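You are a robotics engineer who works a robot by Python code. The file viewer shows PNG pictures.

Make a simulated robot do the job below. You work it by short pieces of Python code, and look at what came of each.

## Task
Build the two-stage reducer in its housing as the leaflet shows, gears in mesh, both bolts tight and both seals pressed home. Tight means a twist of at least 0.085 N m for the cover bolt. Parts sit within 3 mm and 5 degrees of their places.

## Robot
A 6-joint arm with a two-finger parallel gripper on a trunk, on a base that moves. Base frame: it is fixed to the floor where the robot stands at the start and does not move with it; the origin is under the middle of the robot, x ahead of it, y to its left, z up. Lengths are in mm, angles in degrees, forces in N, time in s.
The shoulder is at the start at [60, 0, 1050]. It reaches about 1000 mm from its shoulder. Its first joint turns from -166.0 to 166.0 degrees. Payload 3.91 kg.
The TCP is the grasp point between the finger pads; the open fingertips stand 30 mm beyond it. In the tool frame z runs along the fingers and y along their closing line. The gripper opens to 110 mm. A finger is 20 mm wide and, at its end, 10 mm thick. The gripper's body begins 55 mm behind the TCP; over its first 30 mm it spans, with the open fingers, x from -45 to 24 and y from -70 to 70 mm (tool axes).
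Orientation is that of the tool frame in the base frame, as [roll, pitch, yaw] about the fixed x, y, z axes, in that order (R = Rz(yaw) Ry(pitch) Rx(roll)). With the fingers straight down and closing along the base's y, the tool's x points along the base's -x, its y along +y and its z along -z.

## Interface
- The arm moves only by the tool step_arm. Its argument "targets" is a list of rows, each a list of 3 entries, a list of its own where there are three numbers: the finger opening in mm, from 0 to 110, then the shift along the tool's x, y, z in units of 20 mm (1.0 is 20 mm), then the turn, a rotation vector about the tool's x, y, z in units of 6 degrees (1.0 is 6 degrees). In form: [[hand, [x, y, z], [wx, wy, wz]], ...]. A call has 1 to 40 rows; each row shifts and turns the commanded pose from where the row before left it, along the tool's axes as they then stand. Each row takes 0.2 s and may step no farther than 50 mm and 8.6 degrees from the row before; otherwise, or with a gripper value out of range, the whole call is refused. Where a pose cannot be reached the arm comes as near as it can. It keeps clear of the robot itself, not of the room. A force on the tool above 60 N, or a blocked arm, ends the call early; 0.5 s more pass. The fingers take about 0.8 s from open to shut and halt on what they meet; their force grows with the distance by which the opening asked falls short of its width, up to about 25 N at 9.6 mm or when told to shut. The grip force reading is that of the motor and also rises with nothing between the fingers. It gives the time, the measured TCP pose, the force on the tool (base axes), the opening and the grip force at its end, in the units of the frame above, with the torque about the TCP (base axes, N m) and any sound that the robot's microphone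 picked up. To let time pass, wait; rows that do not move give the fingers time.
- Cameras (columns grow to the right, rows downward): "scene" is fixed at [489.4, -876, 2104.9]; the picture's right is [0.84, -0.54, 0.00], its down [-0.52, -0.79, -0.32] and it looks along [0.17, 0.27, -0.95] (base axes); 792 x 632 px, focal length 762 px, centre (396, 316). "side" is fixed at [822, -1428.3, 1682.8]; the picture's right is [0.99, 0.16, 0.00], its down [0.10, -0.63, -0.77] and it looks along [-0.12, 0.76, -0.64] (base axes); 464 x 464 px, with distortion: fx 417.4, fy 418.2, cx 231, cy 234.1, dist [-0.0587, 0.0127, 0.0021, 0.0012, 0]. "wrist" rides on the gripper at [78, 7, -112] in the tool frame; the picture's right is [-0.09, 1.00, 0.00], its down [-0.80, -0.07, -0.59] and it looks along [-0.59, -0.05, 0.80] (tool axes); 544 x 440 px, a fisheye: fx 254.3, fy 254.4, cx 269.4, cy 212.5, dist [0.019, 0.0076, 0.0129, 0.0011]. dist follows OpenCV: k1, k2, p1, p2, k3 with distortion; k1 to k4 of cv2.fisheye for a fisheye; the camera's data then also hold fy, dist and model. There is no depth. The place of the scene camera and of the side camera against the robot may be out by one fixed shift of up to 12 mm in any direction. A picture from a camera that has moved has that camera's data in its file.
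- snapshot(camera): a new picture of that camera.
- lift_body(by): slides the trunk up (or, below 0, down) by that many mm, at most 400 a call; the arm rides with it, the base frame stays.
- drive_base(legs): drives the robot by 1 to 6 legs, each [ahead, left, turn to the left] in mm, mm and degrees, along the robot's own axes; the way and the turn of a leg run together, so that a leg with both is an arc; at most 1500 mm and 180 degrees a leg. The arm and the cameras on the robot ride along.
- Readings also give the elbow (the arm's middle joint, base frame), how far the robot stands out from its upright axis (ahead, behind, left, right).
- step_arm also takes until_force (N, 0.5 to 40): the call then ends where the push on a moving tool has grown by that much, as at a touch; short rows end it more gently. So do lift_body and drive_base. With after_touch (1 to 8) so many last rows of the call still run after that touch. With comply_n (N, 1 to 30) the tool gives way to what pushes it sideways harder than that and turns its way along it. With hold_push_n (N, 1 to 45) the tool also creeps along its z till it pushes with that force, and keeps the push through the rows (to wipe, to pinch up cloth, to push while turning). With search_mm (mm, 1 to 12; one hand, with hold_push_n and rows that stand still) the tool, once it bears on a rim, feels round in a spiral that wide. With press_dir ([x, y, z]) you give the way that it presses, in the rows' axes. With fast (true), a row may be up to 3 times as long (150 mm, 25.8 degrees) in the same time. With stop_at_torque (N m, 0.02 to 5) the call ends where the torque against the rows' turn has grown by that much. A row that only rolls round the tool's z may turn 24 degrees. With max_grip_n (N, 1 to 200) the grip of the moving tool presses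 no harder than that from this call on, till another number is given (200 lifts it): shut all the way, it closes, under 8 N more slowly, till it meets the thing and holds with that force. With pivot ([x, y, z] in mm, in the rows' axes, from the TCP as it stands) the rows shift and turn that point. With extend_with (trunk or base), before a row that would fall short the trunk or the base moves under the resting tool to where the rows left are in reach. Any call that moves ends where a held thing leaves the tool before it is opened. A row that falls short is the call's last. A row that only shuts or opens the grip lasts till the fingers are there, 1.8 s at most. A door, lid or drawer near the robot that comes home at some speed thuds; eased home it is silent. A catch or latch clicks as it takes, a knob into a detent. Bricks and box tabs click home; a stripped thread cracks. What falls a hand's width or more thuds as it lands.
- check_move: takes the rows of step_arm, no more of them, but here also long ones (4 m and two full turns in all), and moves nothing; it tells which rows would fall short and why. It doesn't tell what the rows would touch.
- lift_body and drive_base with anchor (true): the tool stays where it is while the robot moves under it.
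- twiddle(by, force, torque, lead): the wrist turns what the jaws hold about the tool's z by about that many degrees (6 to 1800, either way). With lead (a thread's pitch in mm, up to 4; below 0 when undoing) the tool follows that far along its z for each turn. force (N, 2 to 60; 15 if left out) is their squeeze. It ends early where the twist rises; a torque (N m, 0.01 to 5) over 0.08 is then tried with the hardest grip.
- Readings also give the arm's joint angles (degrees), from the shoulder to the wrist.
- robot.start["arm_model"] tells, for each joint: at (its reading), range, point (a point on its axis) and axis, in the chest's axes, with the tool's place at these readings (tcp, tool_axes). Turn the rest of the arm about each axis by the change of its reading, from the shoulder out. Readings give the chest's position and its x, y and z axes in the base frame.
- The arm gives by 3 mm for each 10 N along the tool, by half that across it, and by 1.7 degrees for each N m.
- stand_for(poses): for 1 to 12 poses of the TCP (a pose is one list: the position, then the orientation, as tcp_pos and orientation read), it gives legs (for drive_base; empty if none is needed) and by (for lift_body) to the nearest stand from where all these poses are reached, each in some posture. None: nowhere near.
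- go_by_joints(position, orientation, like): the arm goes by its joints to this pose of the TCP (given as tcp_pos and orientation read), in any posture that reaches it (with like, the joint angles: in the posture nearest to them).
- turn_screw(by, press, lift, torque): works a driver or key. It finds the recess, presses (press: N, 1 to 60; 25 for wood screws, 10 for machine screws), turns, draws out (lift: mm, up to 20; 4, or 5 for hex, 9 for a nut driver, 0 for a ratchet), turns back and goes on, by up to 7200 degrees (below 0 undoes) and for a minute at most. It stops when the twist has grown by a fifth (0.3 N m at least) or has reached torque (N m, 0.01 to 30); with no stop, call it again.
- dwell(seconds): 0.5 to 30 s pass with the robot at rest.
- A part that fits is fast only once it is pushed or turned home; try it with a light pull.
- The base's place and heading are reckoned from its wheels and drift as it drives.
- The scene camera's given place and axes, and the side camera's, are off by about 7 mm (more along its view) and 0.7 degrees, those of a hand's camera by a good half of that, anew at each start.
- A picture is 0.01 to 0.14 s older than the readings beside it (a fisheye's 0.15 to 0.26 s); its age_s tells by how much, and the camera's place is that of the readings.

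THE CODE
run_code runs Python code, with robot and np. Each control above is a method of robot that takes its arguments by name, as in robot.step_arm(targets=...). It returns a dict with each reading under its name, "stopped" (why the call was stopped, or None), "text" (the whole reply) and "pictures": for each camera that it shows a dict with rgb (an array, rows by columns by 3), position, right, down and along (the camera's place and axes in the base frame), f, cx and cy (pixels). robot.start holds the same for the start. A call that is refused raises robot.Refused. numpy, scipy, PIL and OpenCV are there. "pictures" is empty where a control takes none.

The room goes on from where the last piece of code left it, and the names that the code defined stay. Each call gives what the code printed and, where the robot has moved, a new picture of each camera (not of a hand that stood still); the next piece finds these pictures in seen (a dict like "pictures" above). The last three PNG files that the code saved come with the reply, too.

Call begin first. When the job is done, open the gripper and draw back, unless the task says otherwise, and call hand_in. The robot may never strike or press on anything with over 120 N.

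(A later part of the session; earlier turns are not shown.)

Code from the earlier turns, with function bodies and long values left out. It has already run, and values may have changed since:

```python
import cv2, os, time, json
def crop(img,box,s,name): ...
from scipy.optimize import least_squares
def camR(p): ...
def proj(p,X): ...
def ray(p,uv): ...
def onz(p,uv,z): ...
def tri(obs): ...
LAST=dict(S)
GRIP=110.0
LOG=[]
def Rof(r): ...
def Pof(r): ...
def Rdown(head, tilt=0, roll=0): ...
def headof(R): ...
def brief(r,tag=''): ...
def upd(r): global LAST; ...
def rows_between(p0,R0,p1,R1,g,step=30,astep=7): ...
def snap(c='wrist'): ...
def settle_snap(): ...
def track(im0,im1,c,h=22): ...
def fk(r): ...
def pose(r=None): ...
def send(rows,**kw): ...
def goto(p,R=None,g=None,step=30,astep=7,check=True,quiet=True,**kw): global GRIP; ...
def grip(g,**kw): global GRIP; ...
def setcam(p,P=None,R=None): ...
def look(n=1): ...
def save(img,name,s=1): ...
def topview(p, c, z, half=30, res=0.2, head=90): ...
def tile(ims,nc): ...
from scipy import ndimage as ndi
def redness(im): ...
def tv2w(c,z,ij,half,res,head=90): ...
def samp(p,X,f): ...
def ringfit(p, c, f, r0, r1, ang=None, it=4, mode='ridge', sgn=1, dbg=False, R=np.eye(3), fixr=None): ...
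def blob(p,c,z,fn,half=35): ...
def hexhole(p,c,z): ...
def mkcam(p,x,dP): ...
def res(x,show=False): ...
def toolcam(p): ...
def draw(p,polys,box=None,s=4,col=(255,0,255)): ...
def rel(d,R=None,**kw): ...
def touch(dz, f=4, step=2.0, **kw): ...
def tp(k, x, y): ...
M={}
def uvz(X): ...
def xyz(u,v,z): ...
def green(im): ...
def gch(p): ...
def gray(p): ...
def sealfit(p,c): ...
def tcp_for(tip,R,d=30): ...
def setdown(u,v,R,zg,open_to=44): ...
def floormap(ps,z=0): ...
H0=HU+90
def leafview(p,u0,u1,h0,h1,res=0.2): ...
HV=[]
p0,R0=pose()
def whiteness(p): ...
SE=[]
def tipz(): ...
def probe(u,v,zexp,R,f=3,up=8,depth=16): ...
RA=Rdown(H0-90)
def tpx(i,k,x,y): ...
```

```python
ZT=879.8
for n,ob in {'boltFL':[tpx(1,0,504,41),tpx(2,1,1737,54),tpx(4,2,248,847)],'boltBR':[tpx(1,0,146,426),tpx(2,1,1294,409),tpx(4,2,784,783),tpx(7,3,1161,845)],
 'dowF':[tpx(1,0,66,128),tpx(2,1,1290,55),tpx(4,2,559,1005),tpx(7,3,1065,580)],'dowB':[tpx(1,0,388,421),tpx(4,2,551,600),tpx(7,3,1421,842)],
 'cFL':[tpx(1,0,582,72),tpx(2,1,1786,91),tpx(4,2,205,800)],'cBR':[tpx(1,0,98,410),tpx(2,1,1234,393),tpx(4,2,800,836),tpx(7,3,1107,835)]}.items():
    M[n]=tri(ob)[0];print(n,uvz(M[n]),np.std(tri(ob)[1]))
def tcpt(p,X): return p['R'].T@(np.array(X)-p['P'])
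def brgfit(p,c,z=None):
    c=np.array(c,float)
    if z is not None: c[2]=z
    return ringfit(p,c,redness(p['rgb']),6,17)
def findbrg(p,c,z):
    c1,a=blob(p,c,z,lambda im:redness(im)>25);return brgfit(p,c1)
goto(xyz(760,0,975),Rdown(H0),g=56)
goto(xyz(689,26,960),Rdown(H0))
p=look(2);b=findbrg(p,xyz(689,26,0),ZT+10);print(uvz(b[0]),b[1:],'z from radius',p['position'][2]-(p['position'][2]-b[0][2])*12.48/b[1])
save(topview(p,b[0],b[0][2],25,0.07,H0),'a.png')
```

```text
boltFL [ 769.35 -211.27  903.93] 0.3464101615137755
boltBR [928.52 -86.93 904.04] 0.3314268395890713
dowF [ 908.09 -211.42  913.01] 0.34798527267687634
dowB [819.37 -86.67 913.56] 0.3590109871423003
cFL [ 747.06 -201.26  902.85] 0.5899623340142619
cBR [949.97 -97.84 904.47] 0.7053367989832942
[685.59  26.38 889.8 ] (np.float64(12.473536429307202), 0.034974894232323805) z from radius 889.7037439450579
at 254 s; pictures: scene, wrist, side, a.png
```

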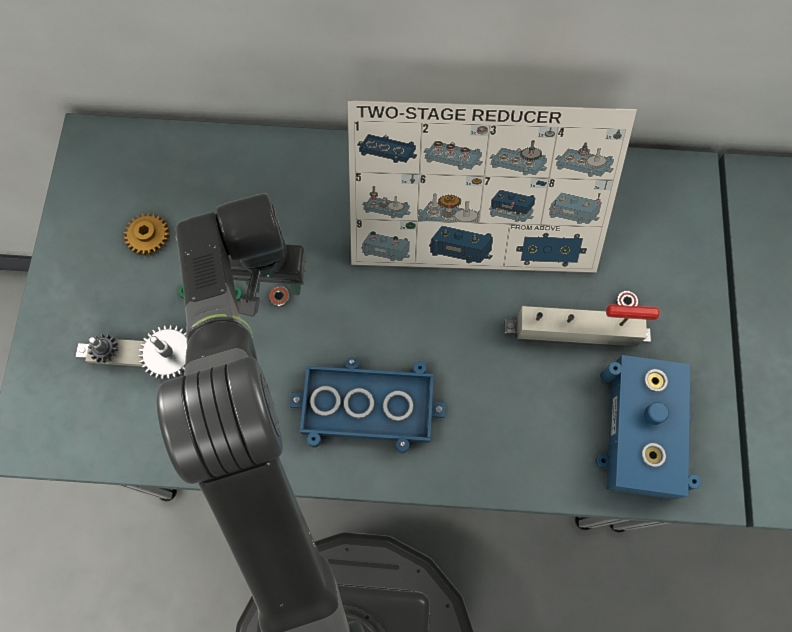

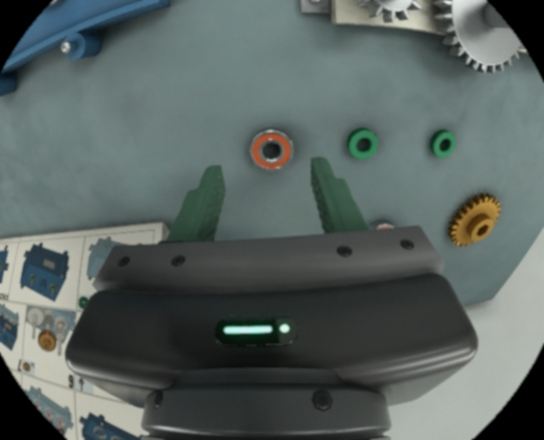

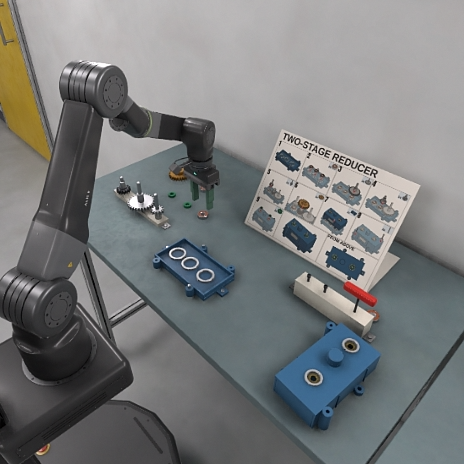

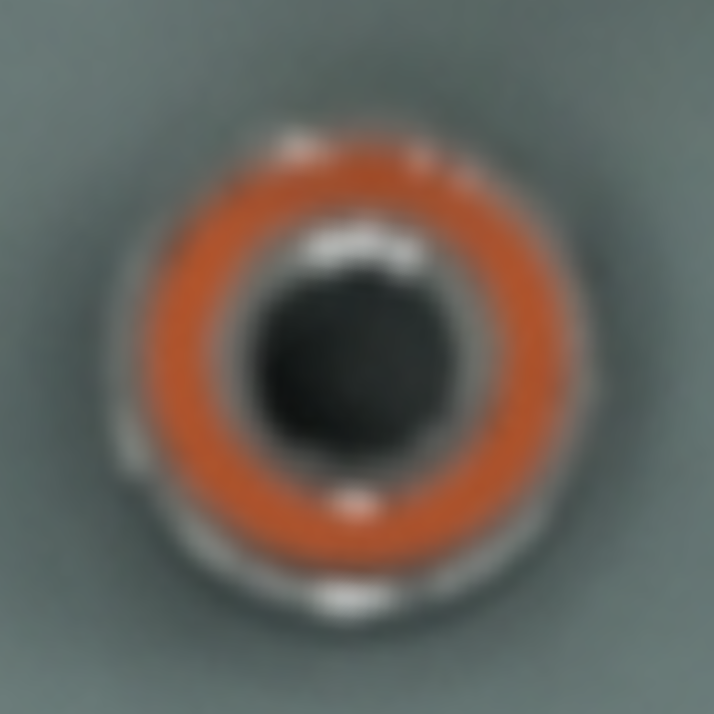

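```python
def nudge(d,rot=(0,0,0),**kw):
    # d in base axes, mm; rot: rotation vector in base axes, degrees
    _,R=pose();return send([[GRIP,(R.T@np.array(d,float)/20).tolist(),(R.T@np.array(rot,float)/6).tolist()]],**kw)
def pick_brg(c,R,hz=4.5,op=50):
    goto([c[0],c[1],ZT+hz+30+14],R,g=op,step=12)
    p=look();c=brgfit(p,c,ZT+10)[0]
    goto([c[0],c[1],ZT+hz+30],R,step=4,until_force=6)
    assert not LAST['stopped']
    for k in range(3):
        p=look();b=brgfit(p,c,ZT+10);zz=p['position'][2]-(p['position'][2]-b[0][2])*12.48/b[1]
        e=b[0]-p['P'];e[2]=ZT+hz+30-p['P'][2];print('err',uvz(e),'ztop',round(zz,2))
        if np.abs(e).max()<0.7: break
        nudge(e)
    r=grip(0,max_grip_n=25);brief(r,'grip')
    p=look();b=brgfit(p,c,ZT+10);t=tcpt(p,b[0]);print('in hand',t,b[1])
    rel([0,0,25],step=8)
    p=look(2);b=inhand_brg(p,t);print('in hand',b);return b[0]
def inhand_brg(p,t):
    return ringfit(toolcam(p),t,redness(p['rgb']),6,17)
TB=pick_brg(b[0],Rdown(H0));brief(LAST)
```

```text
err [ 0.89 -0.59  2.63] ztop 889.32
err [-0.58  1.02 -0.65] ztop 890.52
err [ 0.08 -0.05 -0.48] ztop 890.4
grip t 262.2 p [569.7, -380.6, 914.9] head 53.9 zax [0.1 0. ] F [0.4, 0.1, -0.7] T [-0.02, 0.0, 0.01] w 34.0 g 24.6   
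in hand [-0.41  0.05 24.97] 12.590143395299053
in hand (array([-0.4 ,  0.05, 24.97]), np.float64(12.580947965672992), 0.03984955305161364)
 t 264.4 p [570.9, -381.5, 939.7] head 53.9 zax [0.1 0. ] F [0.4, -0.1, 0.1] T [-0.02, 0.01, 0.03] w 34.0 g 24.6
at 264 s; pictures: scene, wrist, side
```

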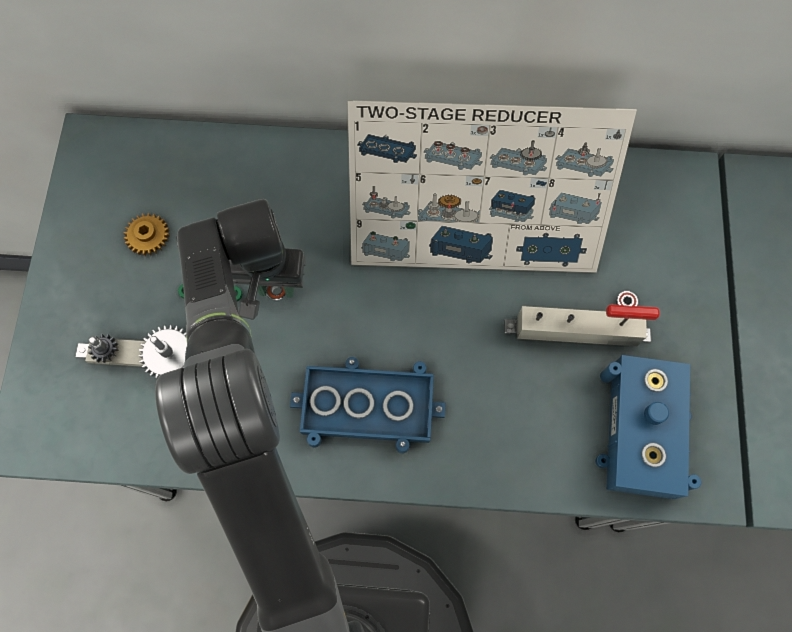

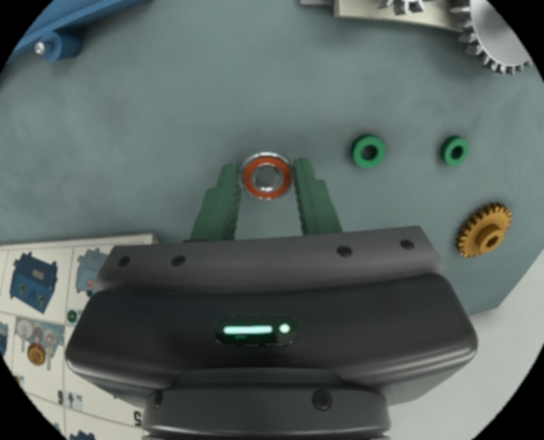

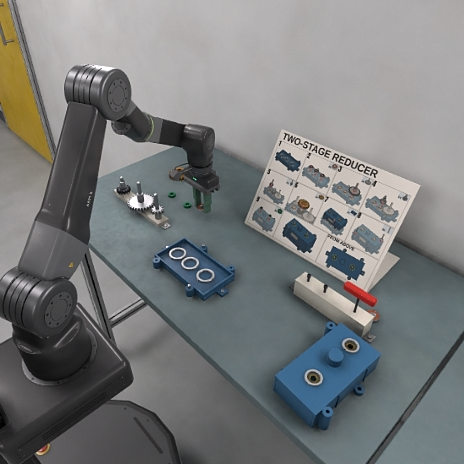

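```python
def circ(c,r,R=np.eye(3),n=48):
    a=np.linspace(0,2*np.pi,n+1);return np.array(c)+r*(np.stack([np.cos(a),np.sin(a)],1)@R[:,:2].T)
def box(x0,x1,y0,y1,z0,z1): return np.array([[x,y,z] for x in np.linspace(x0,x1,3) for y in(y0,y1) for z in np.linspace(z0,z1,5)],float)
def occl(p,held=(),world=(),dil=2):
    m=np.zeros(p['rgb'].shape[:2],np.uint8);tc=toolcam(p);w=p['r']['grip_width']/2
    def fill(cam,X): cv2.fillConvexPoly(m,cv2.convexHull(np.round(proj(cam,X)).astype(np.int32)),1)
    for s in(1,-1):
        fill(tc,box(-10,10,s*w,s*(w+10.5),-10,30));fill(tc,box(-11,11,s*w,s*(w+17),-50,4))
    for X in held: fill(tc,X)
    for X in world: fill(p,X)
    cv2.fillPoly(m,[np.array([[110,243],[270,234],[422,224],[445,240],[485,350],[400,439],[130,439],[60,350]],np.int32)],1)
    m[:2]=1;m[:,:2]=1;m[:,-2:]=1
    yy,xx=np.mgrid[:440,:544];m[np.hypot(xx-270,yy-213)>292]=1
    return cv2.dilate(m,np.ones((2*dil+1,2*dil+1),np.uint8))
def cyl(c,r,z0,z1): return np.vstack([circ([c[0],c[1],z0],r),circ([c[0],c[1],z1],r)])
def edgepts(p,c,r,f,sgn,mask=None,w=2.5,ang=None,R=np.eye(3),minc=3):
    a=np.radians(np.arange(0,360,5.) if ang is None else np.array(ang,float));E=np.stack([np.cos(a),np.sin(a)],1)@R[:,:2].T;rr=np.arange(r-w,r+w,.1)
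    X=np.array(c)+E[:,None]*rr[None,:,None];v=samp(p,X,f);g=ndi.gaussian_filter1d(v,3,axis=1,order=1,mode='nearest')*10;g=np.abs(g) if sgn==0 else g*sgn
    j=g.argmax(1);ww=np.clip(g-.6*g.max(1,keepdims=True),0,None)*(np.abs(rr[None]-rr[j][:,None])<1);rad=(ww*rr).sum(1)/(ww.sum(1)+1e-9)
    ok=(g.max(1)>minc)&(j>3)&(j<len(rr)-4);uv=proj(p,np.array(c)+E*rad[:,None])
    ok&=(uv[:,0]>2)&(uv[:,0]<p['rgb'].shape[1]-3)&(uv[:,1]>2)&(uv[:,1]<p['rgb'].shape[0]-3)
    if mask is not None:
        ij=np.clip(np.round(uv).astype(int),0,[543,439]);ok&=mask[ij[:,1],ij[:,0]]==0
    return uv[ok]
def reg(p,feats,mask,zs=0.6,it=3,d0=(0,0,0),w=2.5):
    # feats: (centre, radius, picture channel, sign); gives the shift of the model as this picture sees it
    d=np.array(d0,float)
    for k in range(it):
        E=[(np.array(c),r,ray(p,uv)) for c,r,f,sg in feats for uv in [edgepts(p,np.array(c)+d,r,f,sg,mask,w=w,minc=12)] if len(uv)]
        def rs(x):
            o=[]
            for c,r,D in E:
                cc=c+x;X=p['position']+D*((cc[2]-p['position'][2])/D[:,2])[:,None];o+=list(np.linalg.norm(X-cc,axis=1)-r)
            return np.r_[o,[x[2]*0.15/zs]*8]
        s=least_squares(rs,d,loss='cauchy',f_scale=0.2);d=s.x
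    return d,len(s.fun)-8,float(np.median(np.abs(s.fun)))
SE=[xyz(781.45,-148.8,897.5),xyz(835.05,-149.0,897.5),xyz(897.55,-149.25,897.5)]
def seatfeats(p,filled=()):
    f=whiteness(p);o=[]
    for i,c in enumerate(SE):
        if i not in filled: o+=[(c,17.4,f,1),(c,23.8,f,-1)]
    return o
for q in HV: print(reg(q,seatfeats(q),occl(q),zs=5))
rel([0,0,40]);goto(SE[2]+[0,0,35+40],RA,astep=7)
goto(SE[2]+[0,0,35+6]-RA@(TB*[1,1,0]),RA,step=10)
p=look(2);mk=occl(p,[cyl(TB,17.6,TB[2],TB[2]+10)]);d=reg(p,seatfeats(p),mk);print(d,inhand_brg(p,TB))
e=SE[2]+d[0]-(p['P']+p['R']@(TB+[0,0,10]));print('err',uvz(e));brief(LAST)
save(draw(p,[circ(c+d[0],r) for c in SE for r in(17.4,23.8)],(170,0,370,240),4),'a.png')
```

```text
(array([-0.2 ,  0.31, -0.19]), 432, 0.1525777854118573)
(array([-0.41,  0.24,  0.04]), 432, 0.17171913347827505)
(array([ 0.19, -0.37,  0.6 ]), 432, 0.20289102369579126)
(array([ 0.22,  0.01, -0.54]), 425, 0.13809945983759775)
(array([ 0.23, -0.49, -0.56]), 392, 0.17367133782232536)
(array([-0.2 ,  0.01,  0.17]), 421, 0.18654162523102613)
(array([ 0.01, -0.35, -0.77]), 388, 0.14724812170443613)
(array([-0.23,  0.34, -0.11]), 432, 0.20192377184546295)
(array([ 0.23, -0.28, -1.05]), 220, 0.12218909831060998) (array([-0.39,  0.08, 24.97]), np.float64(12.581589935104697), 0.0530261005657966)
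err [ 1.67 -0.7  -6.43]
 t 270.7 p [637.3, -645.9, 937.1] head -36.3 zax [-0.1  0.1] F [-0.3, -0.6, -0.1] T [0.0, -0.02, 0.04] w 34.0 g 24.9
at 271 s; pictures: scene, wrist, side, a.png
```

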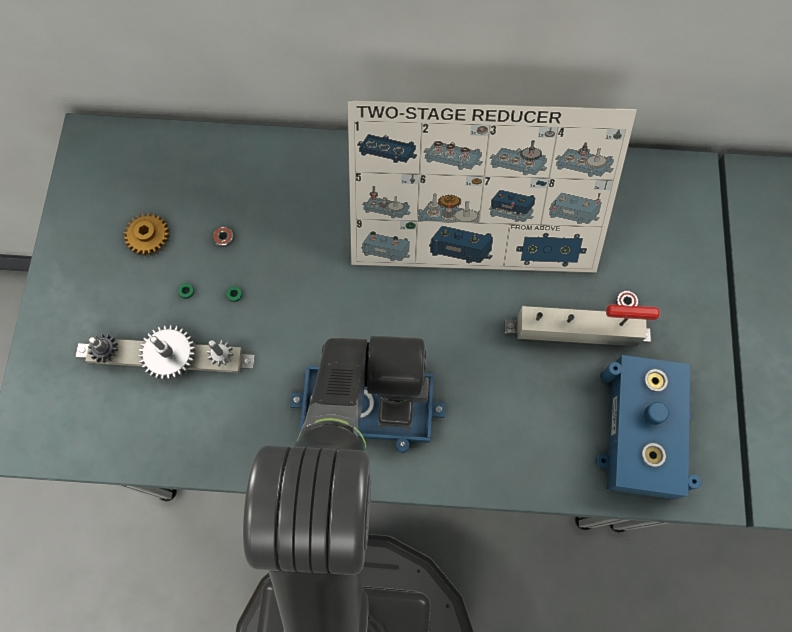

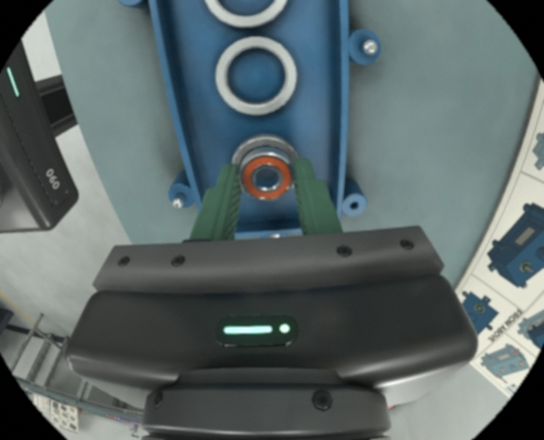

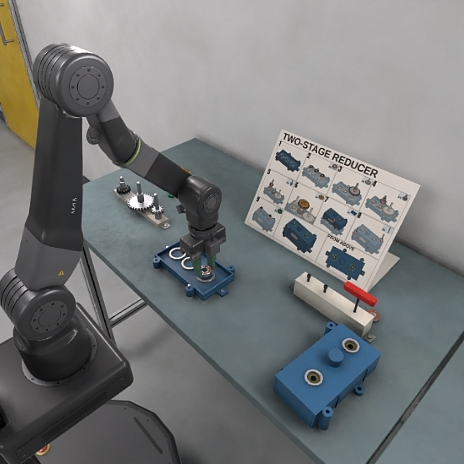

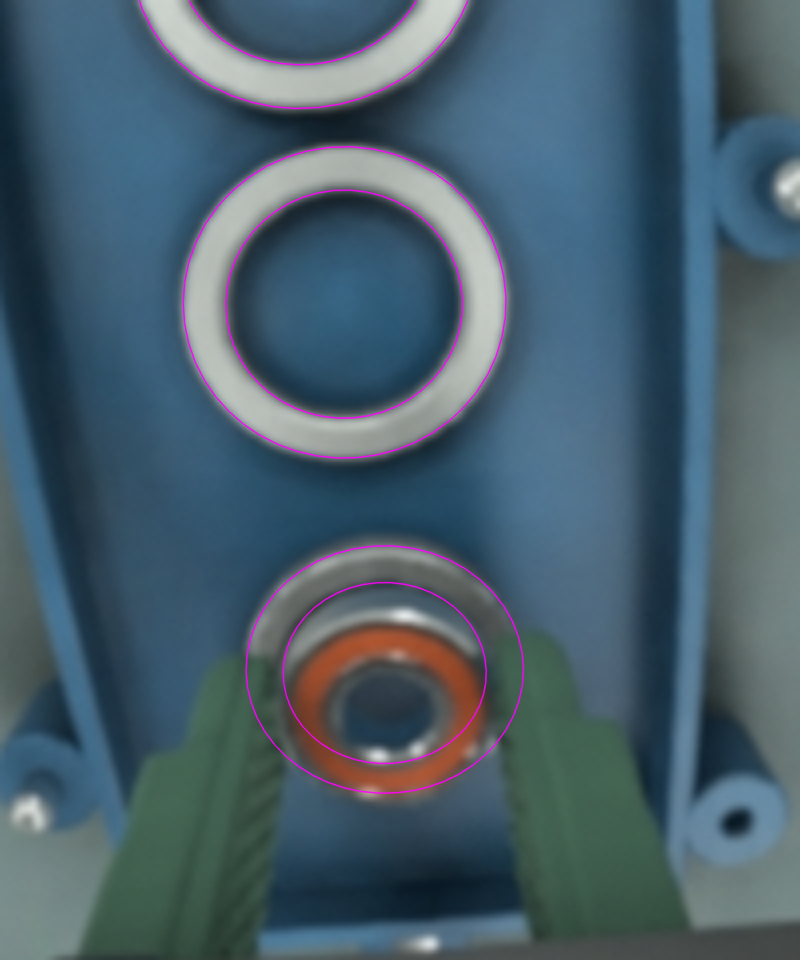

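```python
def servo(errf,tol=0.3,ztol=1.0,n=8,gain=0.8,verbose=True):
    for k in range(n):
        p=look(2);e=errf(p)
        if verbose: print('  err',uvz(e))
        if np.hypot(*e[:2])<tol and abs(e[2])<ztol: return p,e
        if k<n-1: nudge(e*gain)
    return p,e
def brg_err(i,gap,filled=()):
    def f(p):
        mk=occl(p,[cyl(TB,17.6,TB[2],TB[2]+10)]);d=reg(p,seatfeats(p,filled),mk)[0]
        return SE[i]+d+[0,0,gap]-(p['P']+p['R']@(TB+[0,0,10]))
    return f
p,e=servo(brg_err(2,2.5))
r=touch(6,5,0.7);brief(r);p=look(2);print('after',uvz(brg_err(2,0)(p)),inhand_brg(p,TB));brief(LAST)
save(p['rgb'][110:240,190:350],'a.png',5)
```

```text
err [ 1.66 -0.71 -3.93]
  err [ 0.54 -0.71 -0.25]
  err [ 0.55 -0.72 -0.31]
  err [0.32 0.55 0.43]
  err [ 0.23 -0.4  -0.03]
  err [-0.93 -0.17  0.69]
  err [-0.21  0.2  -0.11]
 t 279.1 p [639.3, -648.7, 927.3] head -36.3 zax [0. 0.] F [2.4, -0.8, 0.2] T [-0.04, -0.07, 0.02] w 34.0 g 24.5   
after [-0.48  0.18  3.12] (array([-0.4 ,  0.08, 24.97]), np.float64(12.582640205414469), 0.05427938037776947)
 t 279.6 p [638.8, -648.4, 927.8] head -36.3 zax [-0.1 -0.1] F [2.3, -1.9, 0.1] T [-0.08, -0.04, 0.0] w 34.0 g 25.7
at 280 s; pictures: scene, wrist, side, a.png
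```

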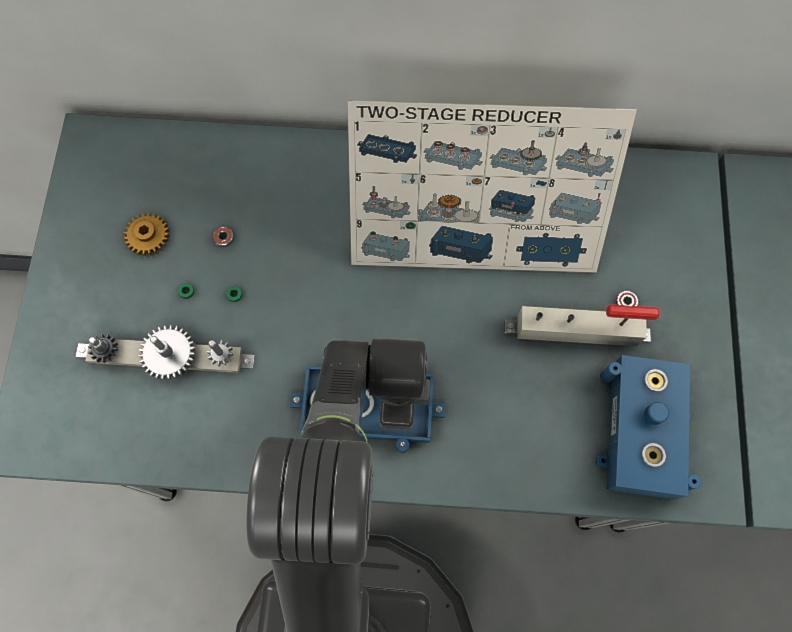

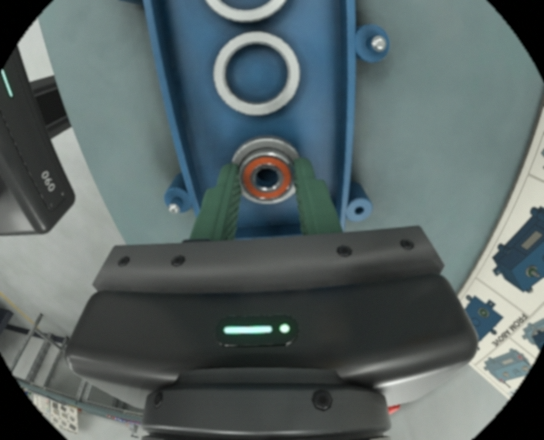

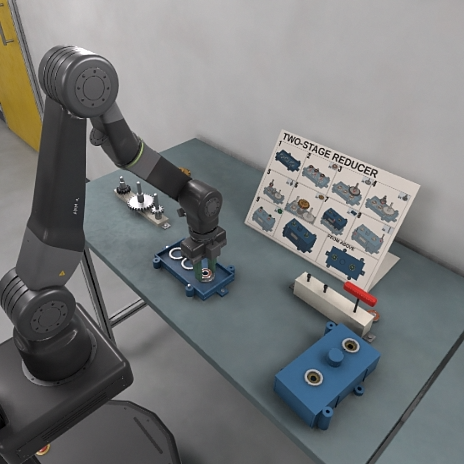

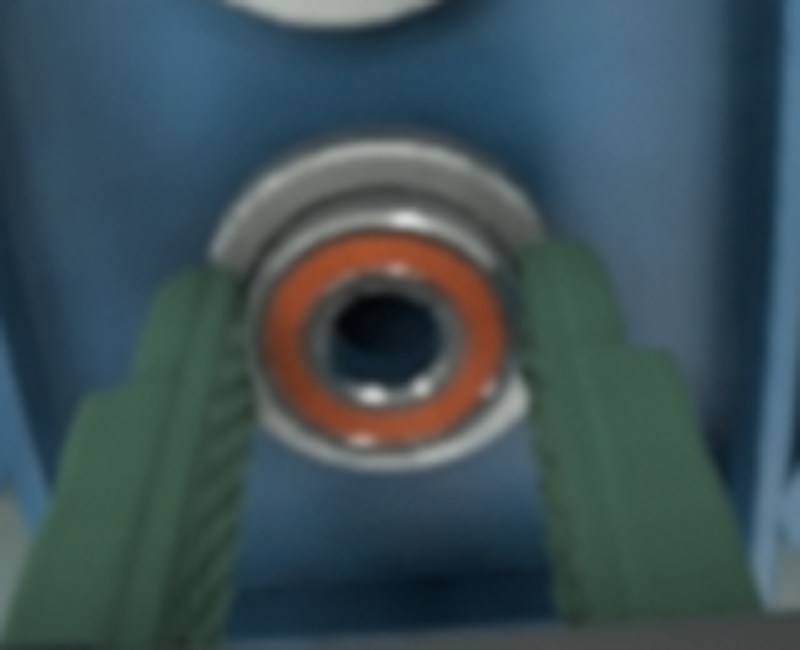

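```python
r=touch(3,5,0.7);brief(r);print(tipz())
grip(44);rel([0,0,22],step=8)
p=look(2);b=brgfit(p,SE[2]+[0,0,4]);print(uvz(b[0]),b[1:],'z from radius',p['position'][2]-(p['position'][2]-b[0][2])*12.48/b[1])
im1=p['rgb'][90:220,190:350].copy()
grip(0,max_grip_n=12)
goto(SE[2]+[0,0,30+10],RA,step=6)
r=touch(12,4,1.0);brief(r);print('first touch',tipz())
r=upd(robot.step_arm(targets=[[0,[0,0,0],[0,0,0]]]*15,hold_push_n=20));print(r['text']);print('pressed',tipz())
rel([0,0,25],step=8);grip(50)
p=look(2);b=brgfit(p,SE[2]+[0,0,3.5]);print(uvz(b[0]),b[1:],'z from radius',p['position'][2]-(p['position'][2]-b[0][2])*12.48/b[1])
save(np.hstack([im1,p['rgb'][90:220,190:350]]),'a.png',5)
```

```text
t 281.0 p [638.6, -648.6, 928.0] head -36.3 zax [0. 0.] F [2.3, -1.1, -0.7] T [0.0, -0.08, 0.02] w 34.0 g 25.0 STOP: stopped in row 4: the force on the tool changed by as much as was asked; the commanded pose now lies on the row's line, as far along as the tool got 
898.7579607946387
[ 897.91 -149.43  901.5 ] (np.float64(12.406420527954877), 0.04210574287574964) z from radius 900.5283752661092
 t 289.0 p [638.5, -647.5, 931.5] head -35.8 zax [-0.2  0.1] F [0.0, 1.2, 2.0] T [0.0, -0.01, -0.02] w 0.4 g 10.7 STOP: stopped in row 9: the force on the tool changed by as much as was asked; the commanded pose now lies on the row's line, as far along as the tool got 
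first touch 901.2079433550588
time: 292.1
tcp_pos: [638.4, -647.5, 931.5]
orientation: [180.0, 0.0, 144.2]
ft_force: [-0.2, 0.9, 20.3]
mean force: [-0.69, 0.53, 19.02]
torque: [-0.1, 0.08, -0.03]
grip_width: 0.4
grasp_force: 10.6
joint angles: [-1.6, 32.4, 0.0, 106.4, 0.0, 41.2, 90.2]
elbow: [469.5, -772.1, 1440.6]
joints allow a turn about the tool's z of: [80.0, -260.0]
trunk travel left (down, up): [-465.0, 75.0]
robot x, y, heading: [322.2, -973.6, 52.9]
stands out: [506.0, 280.0, 280.0, 280.0]
chest position: [323.8, -972.8, 1049.8]
chest axes: [[0.6033, 0.7975, 0.0001], [-0.7975, 0.6033, -0.0001], [-0.0002, 0.0, 1.0]]
pressed 901.2083557214938
[ 898.44 -148.37  901.  ] (np.float64(12.44233677216185), 0.025142825727195728) z from radius 900.5052572101827
at 295 s; pictures: scene, wrist, side, a.png
```

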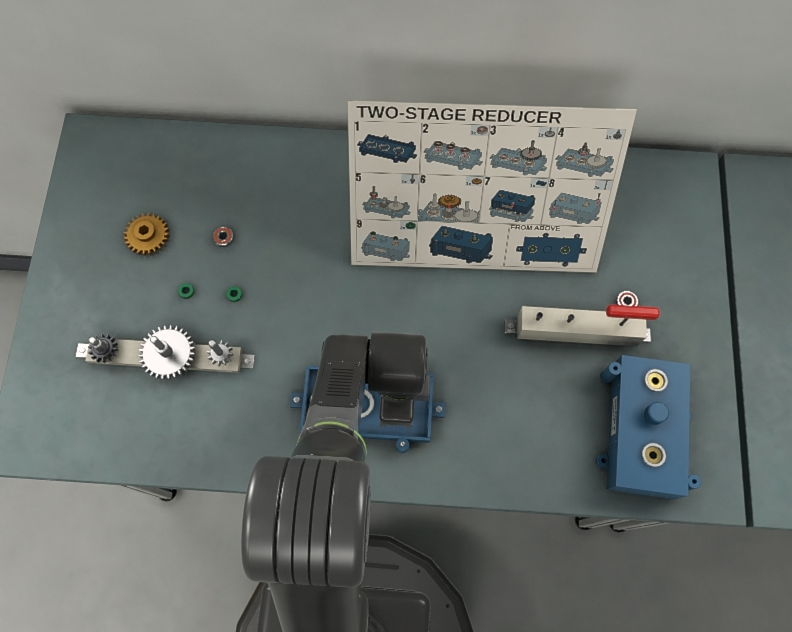

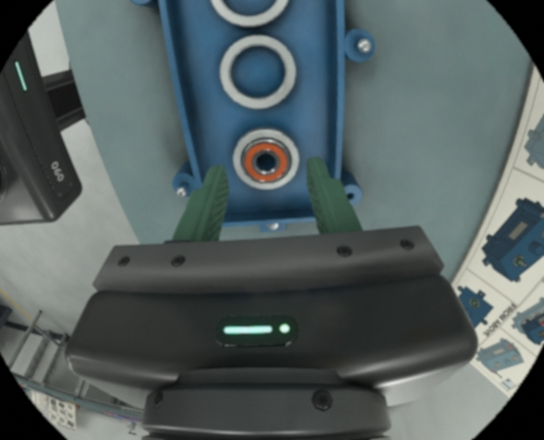

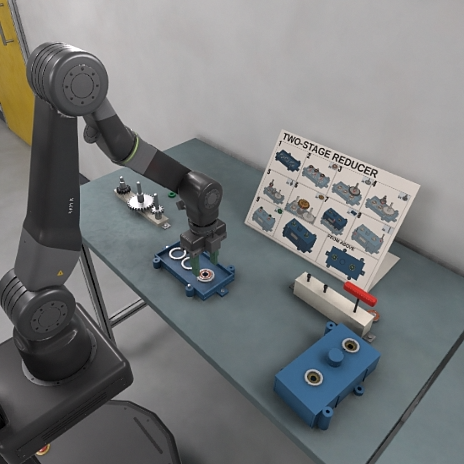

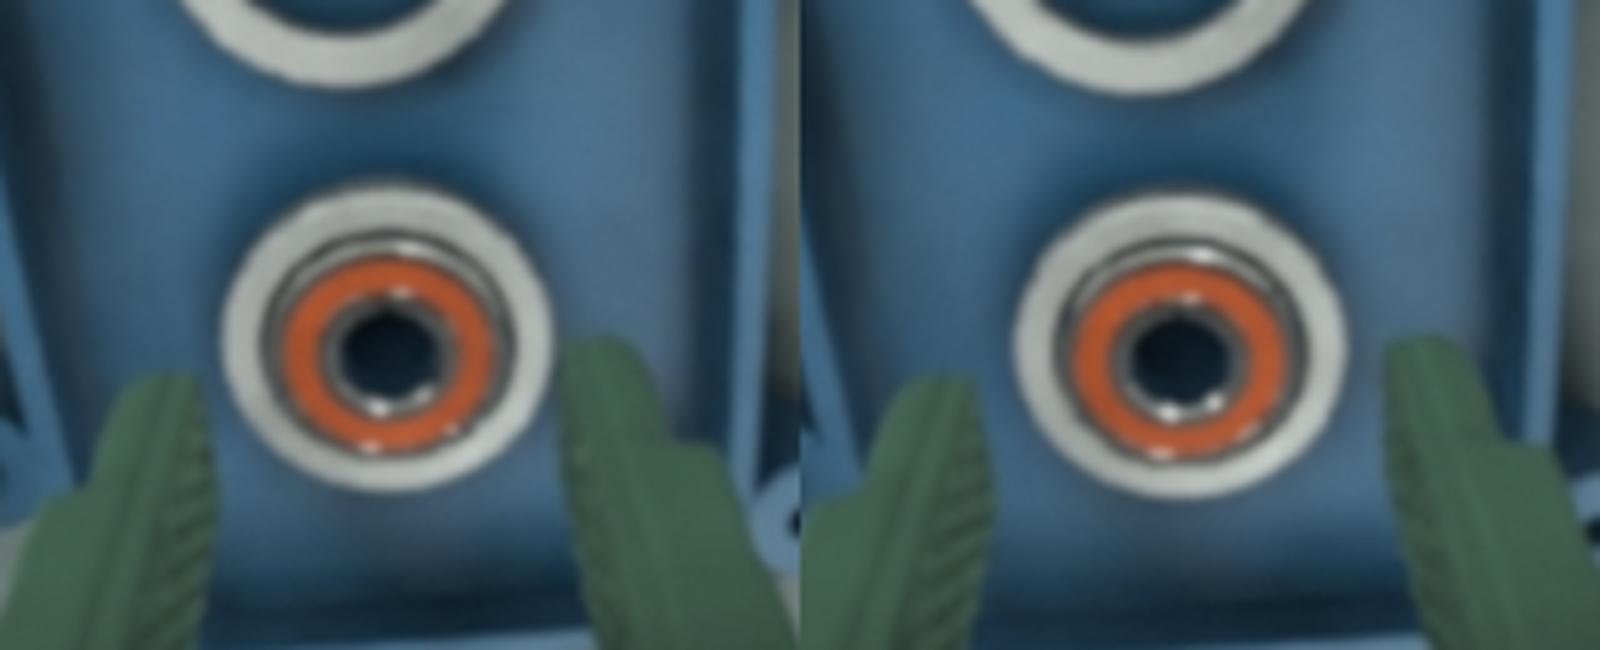

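```python
prev=None
for r in LOG:
    if r.get('time',0)>186.5 and 'chest position' in r:
        k=(tuple(r['chest position']),tuple(r['chest axes'][2]))
        if k!=prev: print(r['time'],k,r['robot x, y, heading'],r['trunk travel left (down, up)'])
        prev=k
```

```text
186.7 ((323.6, -973.3, 1048.3), (0.0002, 0.0004, 1.0)) [322.1, -973.8, 52.9] [-465.0, 75.0]
187.2 ((323.6, -973.4, 1048.3), (0.0001, 0.0002, 1.0)) [322.2, -973.6, 52.9] [-465.0, 75.0]
188.7 ((323.9, -973.1, 1048.3), (0.0003, 0.0005, 1.0)) [322.2, -973.6, 52.9] [-465.0, 75.0]
191.1 ((324.9, -972.8, 1050.9), (0.0008, 0.0009, 1.0)) [322.2, -973.6, 52.9] [-465.0, 75.0]
191.6 ((324.9, -972.8, 1050.9), (0.0008, 0.001, 1.0)) [322.2, -973.6, 52.9] [-465.0, 75.0]
192.9 ((325.3, -973.1, 1050.9), (0.0012, 0.0007, 1.0)) [322.2, -973.6, 52.9] [-465.0, 75.0]
193.4 ((325.3, -973.0, 1050.9), (0.0011, 0.0008, 1.0)) [322.2, -973.6, 52.9] [-465.0, 75.0]
195.1 ((325.6, -972.7, 1049.7), (0.0015, 0.0006, 1.0)) [322.2, -973.6, 52.9] [-465.0, 75.0]
195.6 ((325.7, -972.7, 1049.7), (0.0015, 0.0006, 1.0)) [322.2, -973.6, 52.9] [-465.0, 75.0]
196.6 ((325.7, -972.9, 1049.8), (0.0015, 0.0004, 1.0)) [322.2, -973.6, 52.9] [-465.0, 75.0]
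197.1 ((325.7, -972.8, 1049.7), (0.0015, 0.0005, 1.0)) [322.2, -973.6, 52.9] [-465.0, 75.0]
198.8 ((325.1, -972.5, 1049.7), (0.0009, 0.0008, 1.0)) [322.2, -973.6, 52.9] [-465.0, 75.0]
201.5 ((324.0, -972.9, 1049.4), (0.0005, 0.0006, 1.0)) [322.2, -973.6, 52.9] [-465.0, 75.0]
203.2 ((323.8, -972.7, 1049.4), (0.0004, 0.0007, 1.0)) [322.2, -973.6, 52.9] [-465.0, 75.0]
203.7 ((323.8, -972.7, 1049.4), (0.0004, 0.0008, 1.0)) [322.2, -973.6, 52.9] [-465.0, 75.0]
204.5 ((323.7, -972.6, 1049.4), (0.0003, 0.0009, 1.0)) [322.2, -973.6, 52.9] [-465.0, 75.0]
206.2 ((324.0, -972.8, 1049.4), (0.0006, 0.0007, 1.0)) [322.2, -973.6, 52.9] [-465.0, 75.0]
209.7 ((323.9, -972.8, 1049.4), (0.0004, 0.0007, 1.0)) [322.2, -973.6, 52.9] [-465.0, 75.0]
210.2 ((323.9, -972.9, 1049.4), (0.0004, 0.0006, 1.0)) [322.2, -973.6, 52.9] [-465.0, 75.0]
212.1 ((323.6, -972.9, 1049.4), (0.0002, 0.0006, 1.0)) [322.2, -973.6, 52.9] [-465.0, 75.0]
212.6 ((323.7, -972.9, 1049.4), (0.0003, 0.0006, 1.0)) [322.2, -973.6, 52.9] [-465.0, 75.0]
216.4 ((323.8, -972.8, 1049.4), (0.0004, 0.0007, 1.0)) [322.2, -973.6, 52.9] [-465.0, 75.0]
216.9 ((323.8, -972.8, 1049.4), (0.0003, 0.0007, 1.0)) [322.2, -973.6, 52.9] [-465.0, 75.0]
221.0 ((323.7, -972.7, 1049.4), (0.0002, 0.0007, 1.0)) [322.2, -973.6, 52.9] [-465.0, 75.0]
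221.5 ((323.7, -972.7, 1049.4), (0.0002, 0.0008, 1.0)) [322.2, -973.6, 52.9] [-465.0, 75.0]
224.7 ((323.7, -973.2, 1049.4), (0.0003, 0.0003, 1.0)) [322.2, -973.6, 52.9] [-465.0, 75.0]
225.2 ((323.6, -973.1, 1049.4), (0.0002, 0.0004, 1.0)) [322.2, -973.6, 52.9] [-465.0, 75.0]
227.5 ((323.5, -973.4, 1049.4), (0.0001, 0.0001, 1.0)) [322.2, -973.6, 52.9] [-465.0, 75.0]
230.0 ((323.7, -972.9, 1049.4), (0.0003, 0.0006, 1.0)) [322.2, -973.6, 52.9] [-465.0, 75.0]
233.1 ((323.8, -972.8, 1049.4), (0.0003, 0.0007, 1.0)) [322.2, -973.6, 52.9] [-465.0, 75.0]
235.1 ((323.9, -972.5, 1049.4), (0.0005, 0.0009, 1.0)) [322.2, -973.6, 52.9] [-465.0, 75.0]
238.2 ((323.8, -972.7, 1049.4), (0.0004, 0.0008, 1.0)) [322.2, -973.6, 52.9] [-465.0, 75.0]
239.2 ((323.8, -972.8, 1049.4), (0.0003, 0.0007, 1.0)) [322.2, -973.6, 52.9] [-465.0, 75.0]
240.2 ((323.7, -972.7, 1049.4), (0.0003, 0.0007, 1.0)) [322.2, -973.6, 52.9] [-465.0, 75.0]
242.7 ((323.8, -972.8, 1049.4), (0.0004, 0.0007, 1.0)) [322.2, -973.6, 52.9] [-465.0, 75.0]
243.6 ((323.6, -973.0, 1049.4), (0.0002, 0.0005, 1.0)) [322.2, -973.6, 52.9] [-465.0, 75.0]
245.0 ((324.1, -972.4, 1049.4), (0.0006, 0.0011, 1.0)) [322.2, -973.6, 52.9] [-465.0, 75.0]
246.4 ((324.5, -971.9, 1049.0), (0.0007, 0.0013, 1.0)) [322.2, -973.6, 52.9] [-465.0, 75.0]
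248.8 ((324.5, -972.0, 1049.0), (0.0007, 0.0012, 1.0)) [322.2, -973.6, 52.9] [-465.0, 75.0]
249.9 ((324.5, -972.0, 1049.0), (0.0006, 0.0012, 1.0)) [322.2, -973.6, 52.9] [-465.0, 75.0]
252.8 ((324.2, -971.8, 1049.0), (0.0004, 0.0013, 1.0)) [322.2, -973.6, 52.9] [-465.0, 75.0]
253.9 ((324.1, -971.5, 1049.0), (0.0003, 0.0016, 1.0)) [322.2, -973.6, 52.9] [-465.0, 75.0]
254.4 ((324.1, -971.6, 1049.0), (0.0003, 0.0016, 1.0)) [322.2, -973.6, 52.9] [-465.0, 75.0]
255.7 ((324.1, -971.5, 1049.0), (0.0003, 0.0016, 1.0)) [322.2, -973.6, 52.9] [-465.0, 75.0]
257.6 ((324.2, -971.5, 1049.0), (0.0003, 0.0017, 1.0)) [322.2, -973.6, 52.9] [-465.0, 75.0]
258.5 ((324.2, -971.6, 1049.0), (0.0003, 0.0015, 1.0)) [322.2, -973.6, 52.9] [-465.0, 75.0]
259.0 ((324.2, -971.5, 1049.0), (0.0003, 0.0017, 1.0)) [322.2, -973.6, 52.9] [-465.0, 75.0]
259.4 ((324.2, -971.4, 1049.0), (0.0003, 0.0017, 1.0)) [322.2, -973.6, 52.9] [-465.0, 75.0]
259.9 ((324.2, -971.5, 1049.0), (0.0003, 0.0017, 1.0)) [322.2, -973.6, 52.9] [-465.0, 75.0]
262.7 ((324.2, -971.4, 1049.0), (0.0003, 0.0017, 1.0)) [322.2, -973.6, 52.9] [-465.0, 75.0]
263.9 ((324.2, -971.5, 1049.0), (0.0004, 0.0017, 1.0)) [322.2, -973.6, 52.9] [-465.0, 75.0]
264.4 ((324.2, -971.5, 1049.0), (0.0003, 0.0017, 1.0)) [322.2, -973.6, 52.9] [-465.0, 75.0]
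265.2 ((324.1, -971.5, 1049.0), (0.0003, 0.0017, 1.0)) [322.2, -973.6, 52.9] [-465.0, 75.0]
268.3 ((323.8, -973.0, 1049.8), (0.0005, 0.0006, 1.0)) [322.2, -973.6, 52.9] [-465.0, 75.0]
270.2 ((323.9, -972.9, 1049.8), (0.0006, 0.0007, 1.0)) [322.2, -973.6, 52.9] [-465.0, 75.0]
271.7 ((324.0, -972.8, 1049.8), (0.0007, 0.0008, 1.0)) [322.2, -973.6, 52.9] [-465.0, 75.0]
272.2 ((323.9, -972.9, 1049.8), (0.0006, 0.0007, 1.0)) [322.2, -973.6, 52.9] [-465.0, 75.0]
275.5 ((324.0, -972.9, 1049.8), (0.0007, 0.0007, 1.0)) [322.2, -973.6, 52.9] [-465.0, 75.0]
276.0 ((323.9, -972.9, 1049.8), (0.0006, 0.0007, 1.0)) [322.2, -973.6, 52.9] [-465.0, 75.0]
279.1 ((324.2, -973.0, 1049.8), (0.0008, 0.0006, 1.0)) [322.2, -973.6, 52.9] [-465.0, 75.0]
279.6 ((324.1, -973.2, 1049.8), (0.0008, 0.0005, 1.0)) [322.2, -973.7, 52.9] [-465.0, 75.0]
281.0 ((324.2, -973.0, 1049.8), (0.0009, 0.0006, 1.0)) [322.2, -973.6, 52.9] [-465.0, 75.0]
281.7 ((324.0, -973.0, 1049.8), (0.0007, 0.0006, 1.0)) [322.2, -973.6, 52.9] [-465.0, 75.0]
282.8 ((323.9, -972.9, 1049.8), (0.0006, 0.0007, 1.0)) [322.2, -973.6, 52.9] [-465.0, 75.0]
283.3 ((323.9, -972.9, 1049.8), (0.0006, 0.0006, 1.0)) [322.2, -973.6, 52.9] [-465.0, 75.0]
285.8 ((323.9, -972.9, 1049.8), (0.0006, 0.0007, 1.0)) [322.2, -973.6, 52.9] [-465.0, 75.0]
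286.7 ((324.0, -972.8, 1049.8), (0.0007, 0.0008, 1.0)) [322.2, -973.6, 52.9] [-465.0, 75.0]
289.0 ((323.8, -972.9, 1049.8), (0.0005, 0.0007, 1.0)) [322.2, -973.6, 52.9] [-465.0, 75.0]
292.1 ((323.8, -972.8, 1049.8), (-0.0002, 0.0, 1.0)) [322.2, -973.6, 52.9] [-465.0, 75.0]
293.5 ((325.0, -972.4, 1049.8), (0.0006, 0.0006, 1.0)) [322.2, -973.6, 52.9] [-465.0, 75.0]
295.0 ((325.0, -972.3, 1049.8), (0.0006, 0.0006, 1.0)) [322.2, -973.6, 52.9] [-465.0, 75.0]
at 295 s; pictures: none, as the robot has not moved
```

```python
CH0=np.array([323.4,-973.55,1049.5])
def pose(r=None):
    r=dict(r or LAST);za=np.array(r['chest axes'][2]);r['chest position']=CH0+1050*za*[1,1,0]
    p,R=fk(r);return 0.82*p+0.18*(Pof(r)-np.array([.3,.3,-.4])),R
ZB=ZT+10.7
def brgz(p,b): return p['position'][2]-(p['position'][2]-b[0][2])*12.5/b[1]
def pick_brg(c,R,hz=4.5,op=50):
    goto([c[0],c[1],ZT+hz+30+14],R,g=op,step=12)
    p=look();c=brgfit(p,c,ZB)[0]
    goto([c[0],c[1],ZT+hz+30+1],R,step=4,until_force=6)
    assert not LAST['stopped']
    for k in range(4):
        p=look();b=brgfit(p,c,ZB)
        e=b[0]-p['P'];e[2]=ZT+hz+30-p['P'][2];print('err',uvz(e),'ztop',round(brgz(p,b),2))
        if np.abs(e).max()<0.8 or k==3: break
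        nudge(e*.7)
    r=grip(0,max_grip_n=25);brief(r,'grip')
    p=look();b=brgfit(p,c,ZB);t=tcpt(p,b[0])
    rel([0,0,25],step=8)
    p=look(2);b=inhand_brg(p,t);print('in hand',b);assert 32<LAST['grip_width']<36;return b[0]
goto(xyz(860,-100,1030),Rdown(H0-45));goto(xyz(700,40,1030),Rdown(H0));goto(xyz(578,128,965),Rdown(H0+10),g=50)
p=look(2);b=findbrg(p,xyz(578,128,0),ZB);print(uvz(b[0]),b[1:],brgz(p,b))
TB=pick_brg(b[0],Rdown(H0+10))
goto(xyz(700,40,1030),Rdown(H0));goto(SE[1]+[0,0,110],RA);goto(SE[1]+[0,0,35+6]-RA@(TB*[1,1,0]),RA,step=12)
def brg_err(i,gap,filled=()):
    def f(p):
        mk=occl(p,[cyl(TB,17.6,TB[2],TB[2]+11)]);ft=seatfeats(p,filled)+[(SE[k],23.8,whiteness(p),-1) for k in filled];d=reg(p,ft,mk)[0]
        return SE[i]+d+[0,0,gap]-(p['P']+p['R']@(TB+[0,0,11]))
    return f
p,e=servo(brg_err(1,2.5,(2,)),tol=0.35)
r=touch(9,5,0.7);brief(r);p=look(2);print('after',uvz(brg_err(1,0,(2,))(p)),inhand_brg(p,TB),tipz());brief(LAST)
```

```text
[576.77 129.42 890.5 ] (np.float64(12.438225865399557), 0.041714694917823536) 889.5567588666321
err [-0.4   0.56 -1.74] ztop 891.13
err [-0.11  0.1   0.71] ztop 890.62
grip t 307.3 p [542.8, -232.6, 913.3] head 63.9 zax [-0.3 -0.1] F [0.7, -0.7, 0.7] T [0.03, 0.0, -0.01] w 34.0 g 24.8   
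in hand (array([ 0.36,  0.12, 22.99]), np.float64(12.50193700791416), 0.05393733046344362)
  err [-1.15  0.45 -5.19]
  err [-0.89 -0.73 -0.92]
  err [ 0.15 -0.31  0.15]
 t 321.8 p [589.2, -610.9, 927.7] head -35.9 zax [0.1 0. ] F [0.4, -1.4, -0.3] T [-0.03, 0.03, -0.01] w 34.0 g 24.9 STOP: stopped in row 11: the force on the tool changed by as much as was asked; the commanded pose now lies on the row's line, as far along as the tool got 
after [ 0.4  -0.24  2.69] (array([ 0.35,  0.16, 22.99]), np.float64(12.474732425232471), 0.03741523709565442) 897.7449461636586
 t 322.3 p [589.3, -610.9, 927.7] head -35.7 zax [ 0.1 -0.1] F [-0.4, -1.3, 1.0] T [-0.04, 0.01, -0.03] w 34.0 g 24.6
at 322 s; pictures: scene, wrist, side
```

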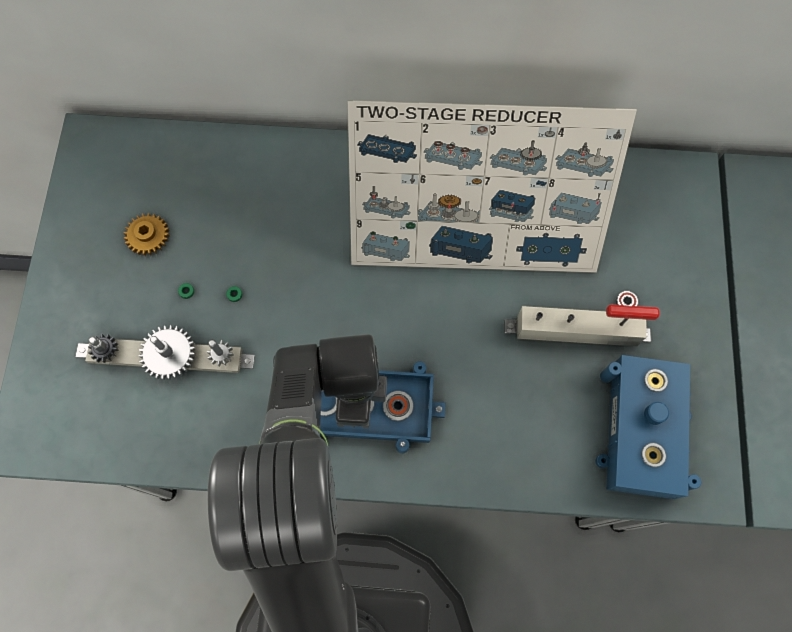

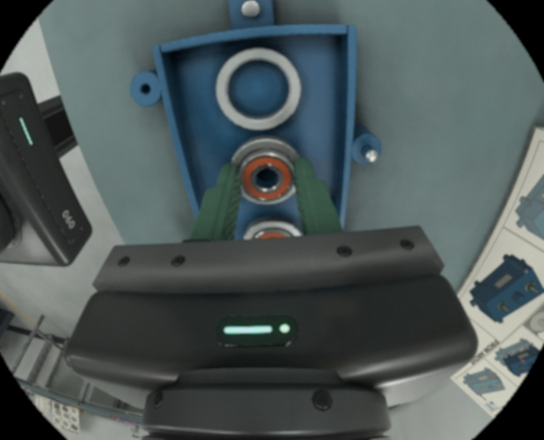

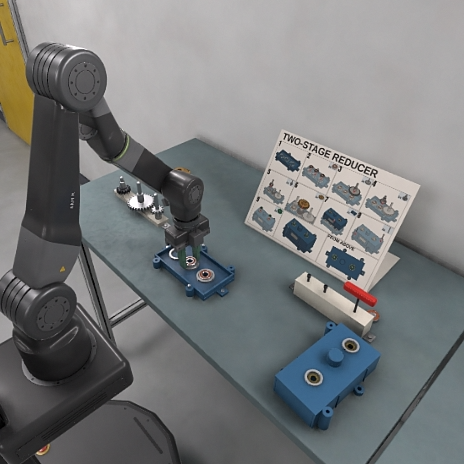

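```python
def finish_brg(i,R):
    grip(44);rel([0,0,22],step=8)
    p=look(2);b=brgfit(p,SE[i]+[0,0,3.7]);print(uvz(b[0]),b[1:],'z from radius',brgz(p,b))
    assert abs(brgz(p,b)-901.3)<2.5 and b[2]<.1
    grip(0,max_grip_n=12)
    goto(SE[i]+[0,0,30+10],R,step=6)
    r=touch(12,4,1.0);print('first touch',tipz())
    r=upd(robot.step_arm(targets=[[0,[0,0,0],[0,0,0]]]*12,hold_push_n=20));print('pressed',tipz(),r['ft_force'])
    rel([0,0,25],step=8);grip(50)
finish_brg(1,RA)
goto(xyz(900,-120,1060),Rdown(H0-45))
KV=[]
for u,v,z,h in ((1150,-10,1070,H0-20),(1270,60,1060,H0),(1290,20,1060,H0-100),(1250,40,1060,H0-170),(1290,-120,1050,H0-30)):
    if len(KV)==4: goto(xyz(1270,-40,1060),Rdown(H0-90))
    goto(xyz(u,v,z),Rdown(h));KV.append(look(2))
save(tile([q['rgb'][0:250,60:480] for q in KV[:4]],2),'a.png',2.2)
```

```text
[ 834.15 -149.1   901.2 ] (np.float64(12.385770506658366), 0.02878824358633114) z from radius 899.7022801845911
first touch 901.7828593174163
pressed 900.6879587497464 [-1.6, -2.0, 20.8]
at 355 s; pictures: scene, wrist, side, a.png
```

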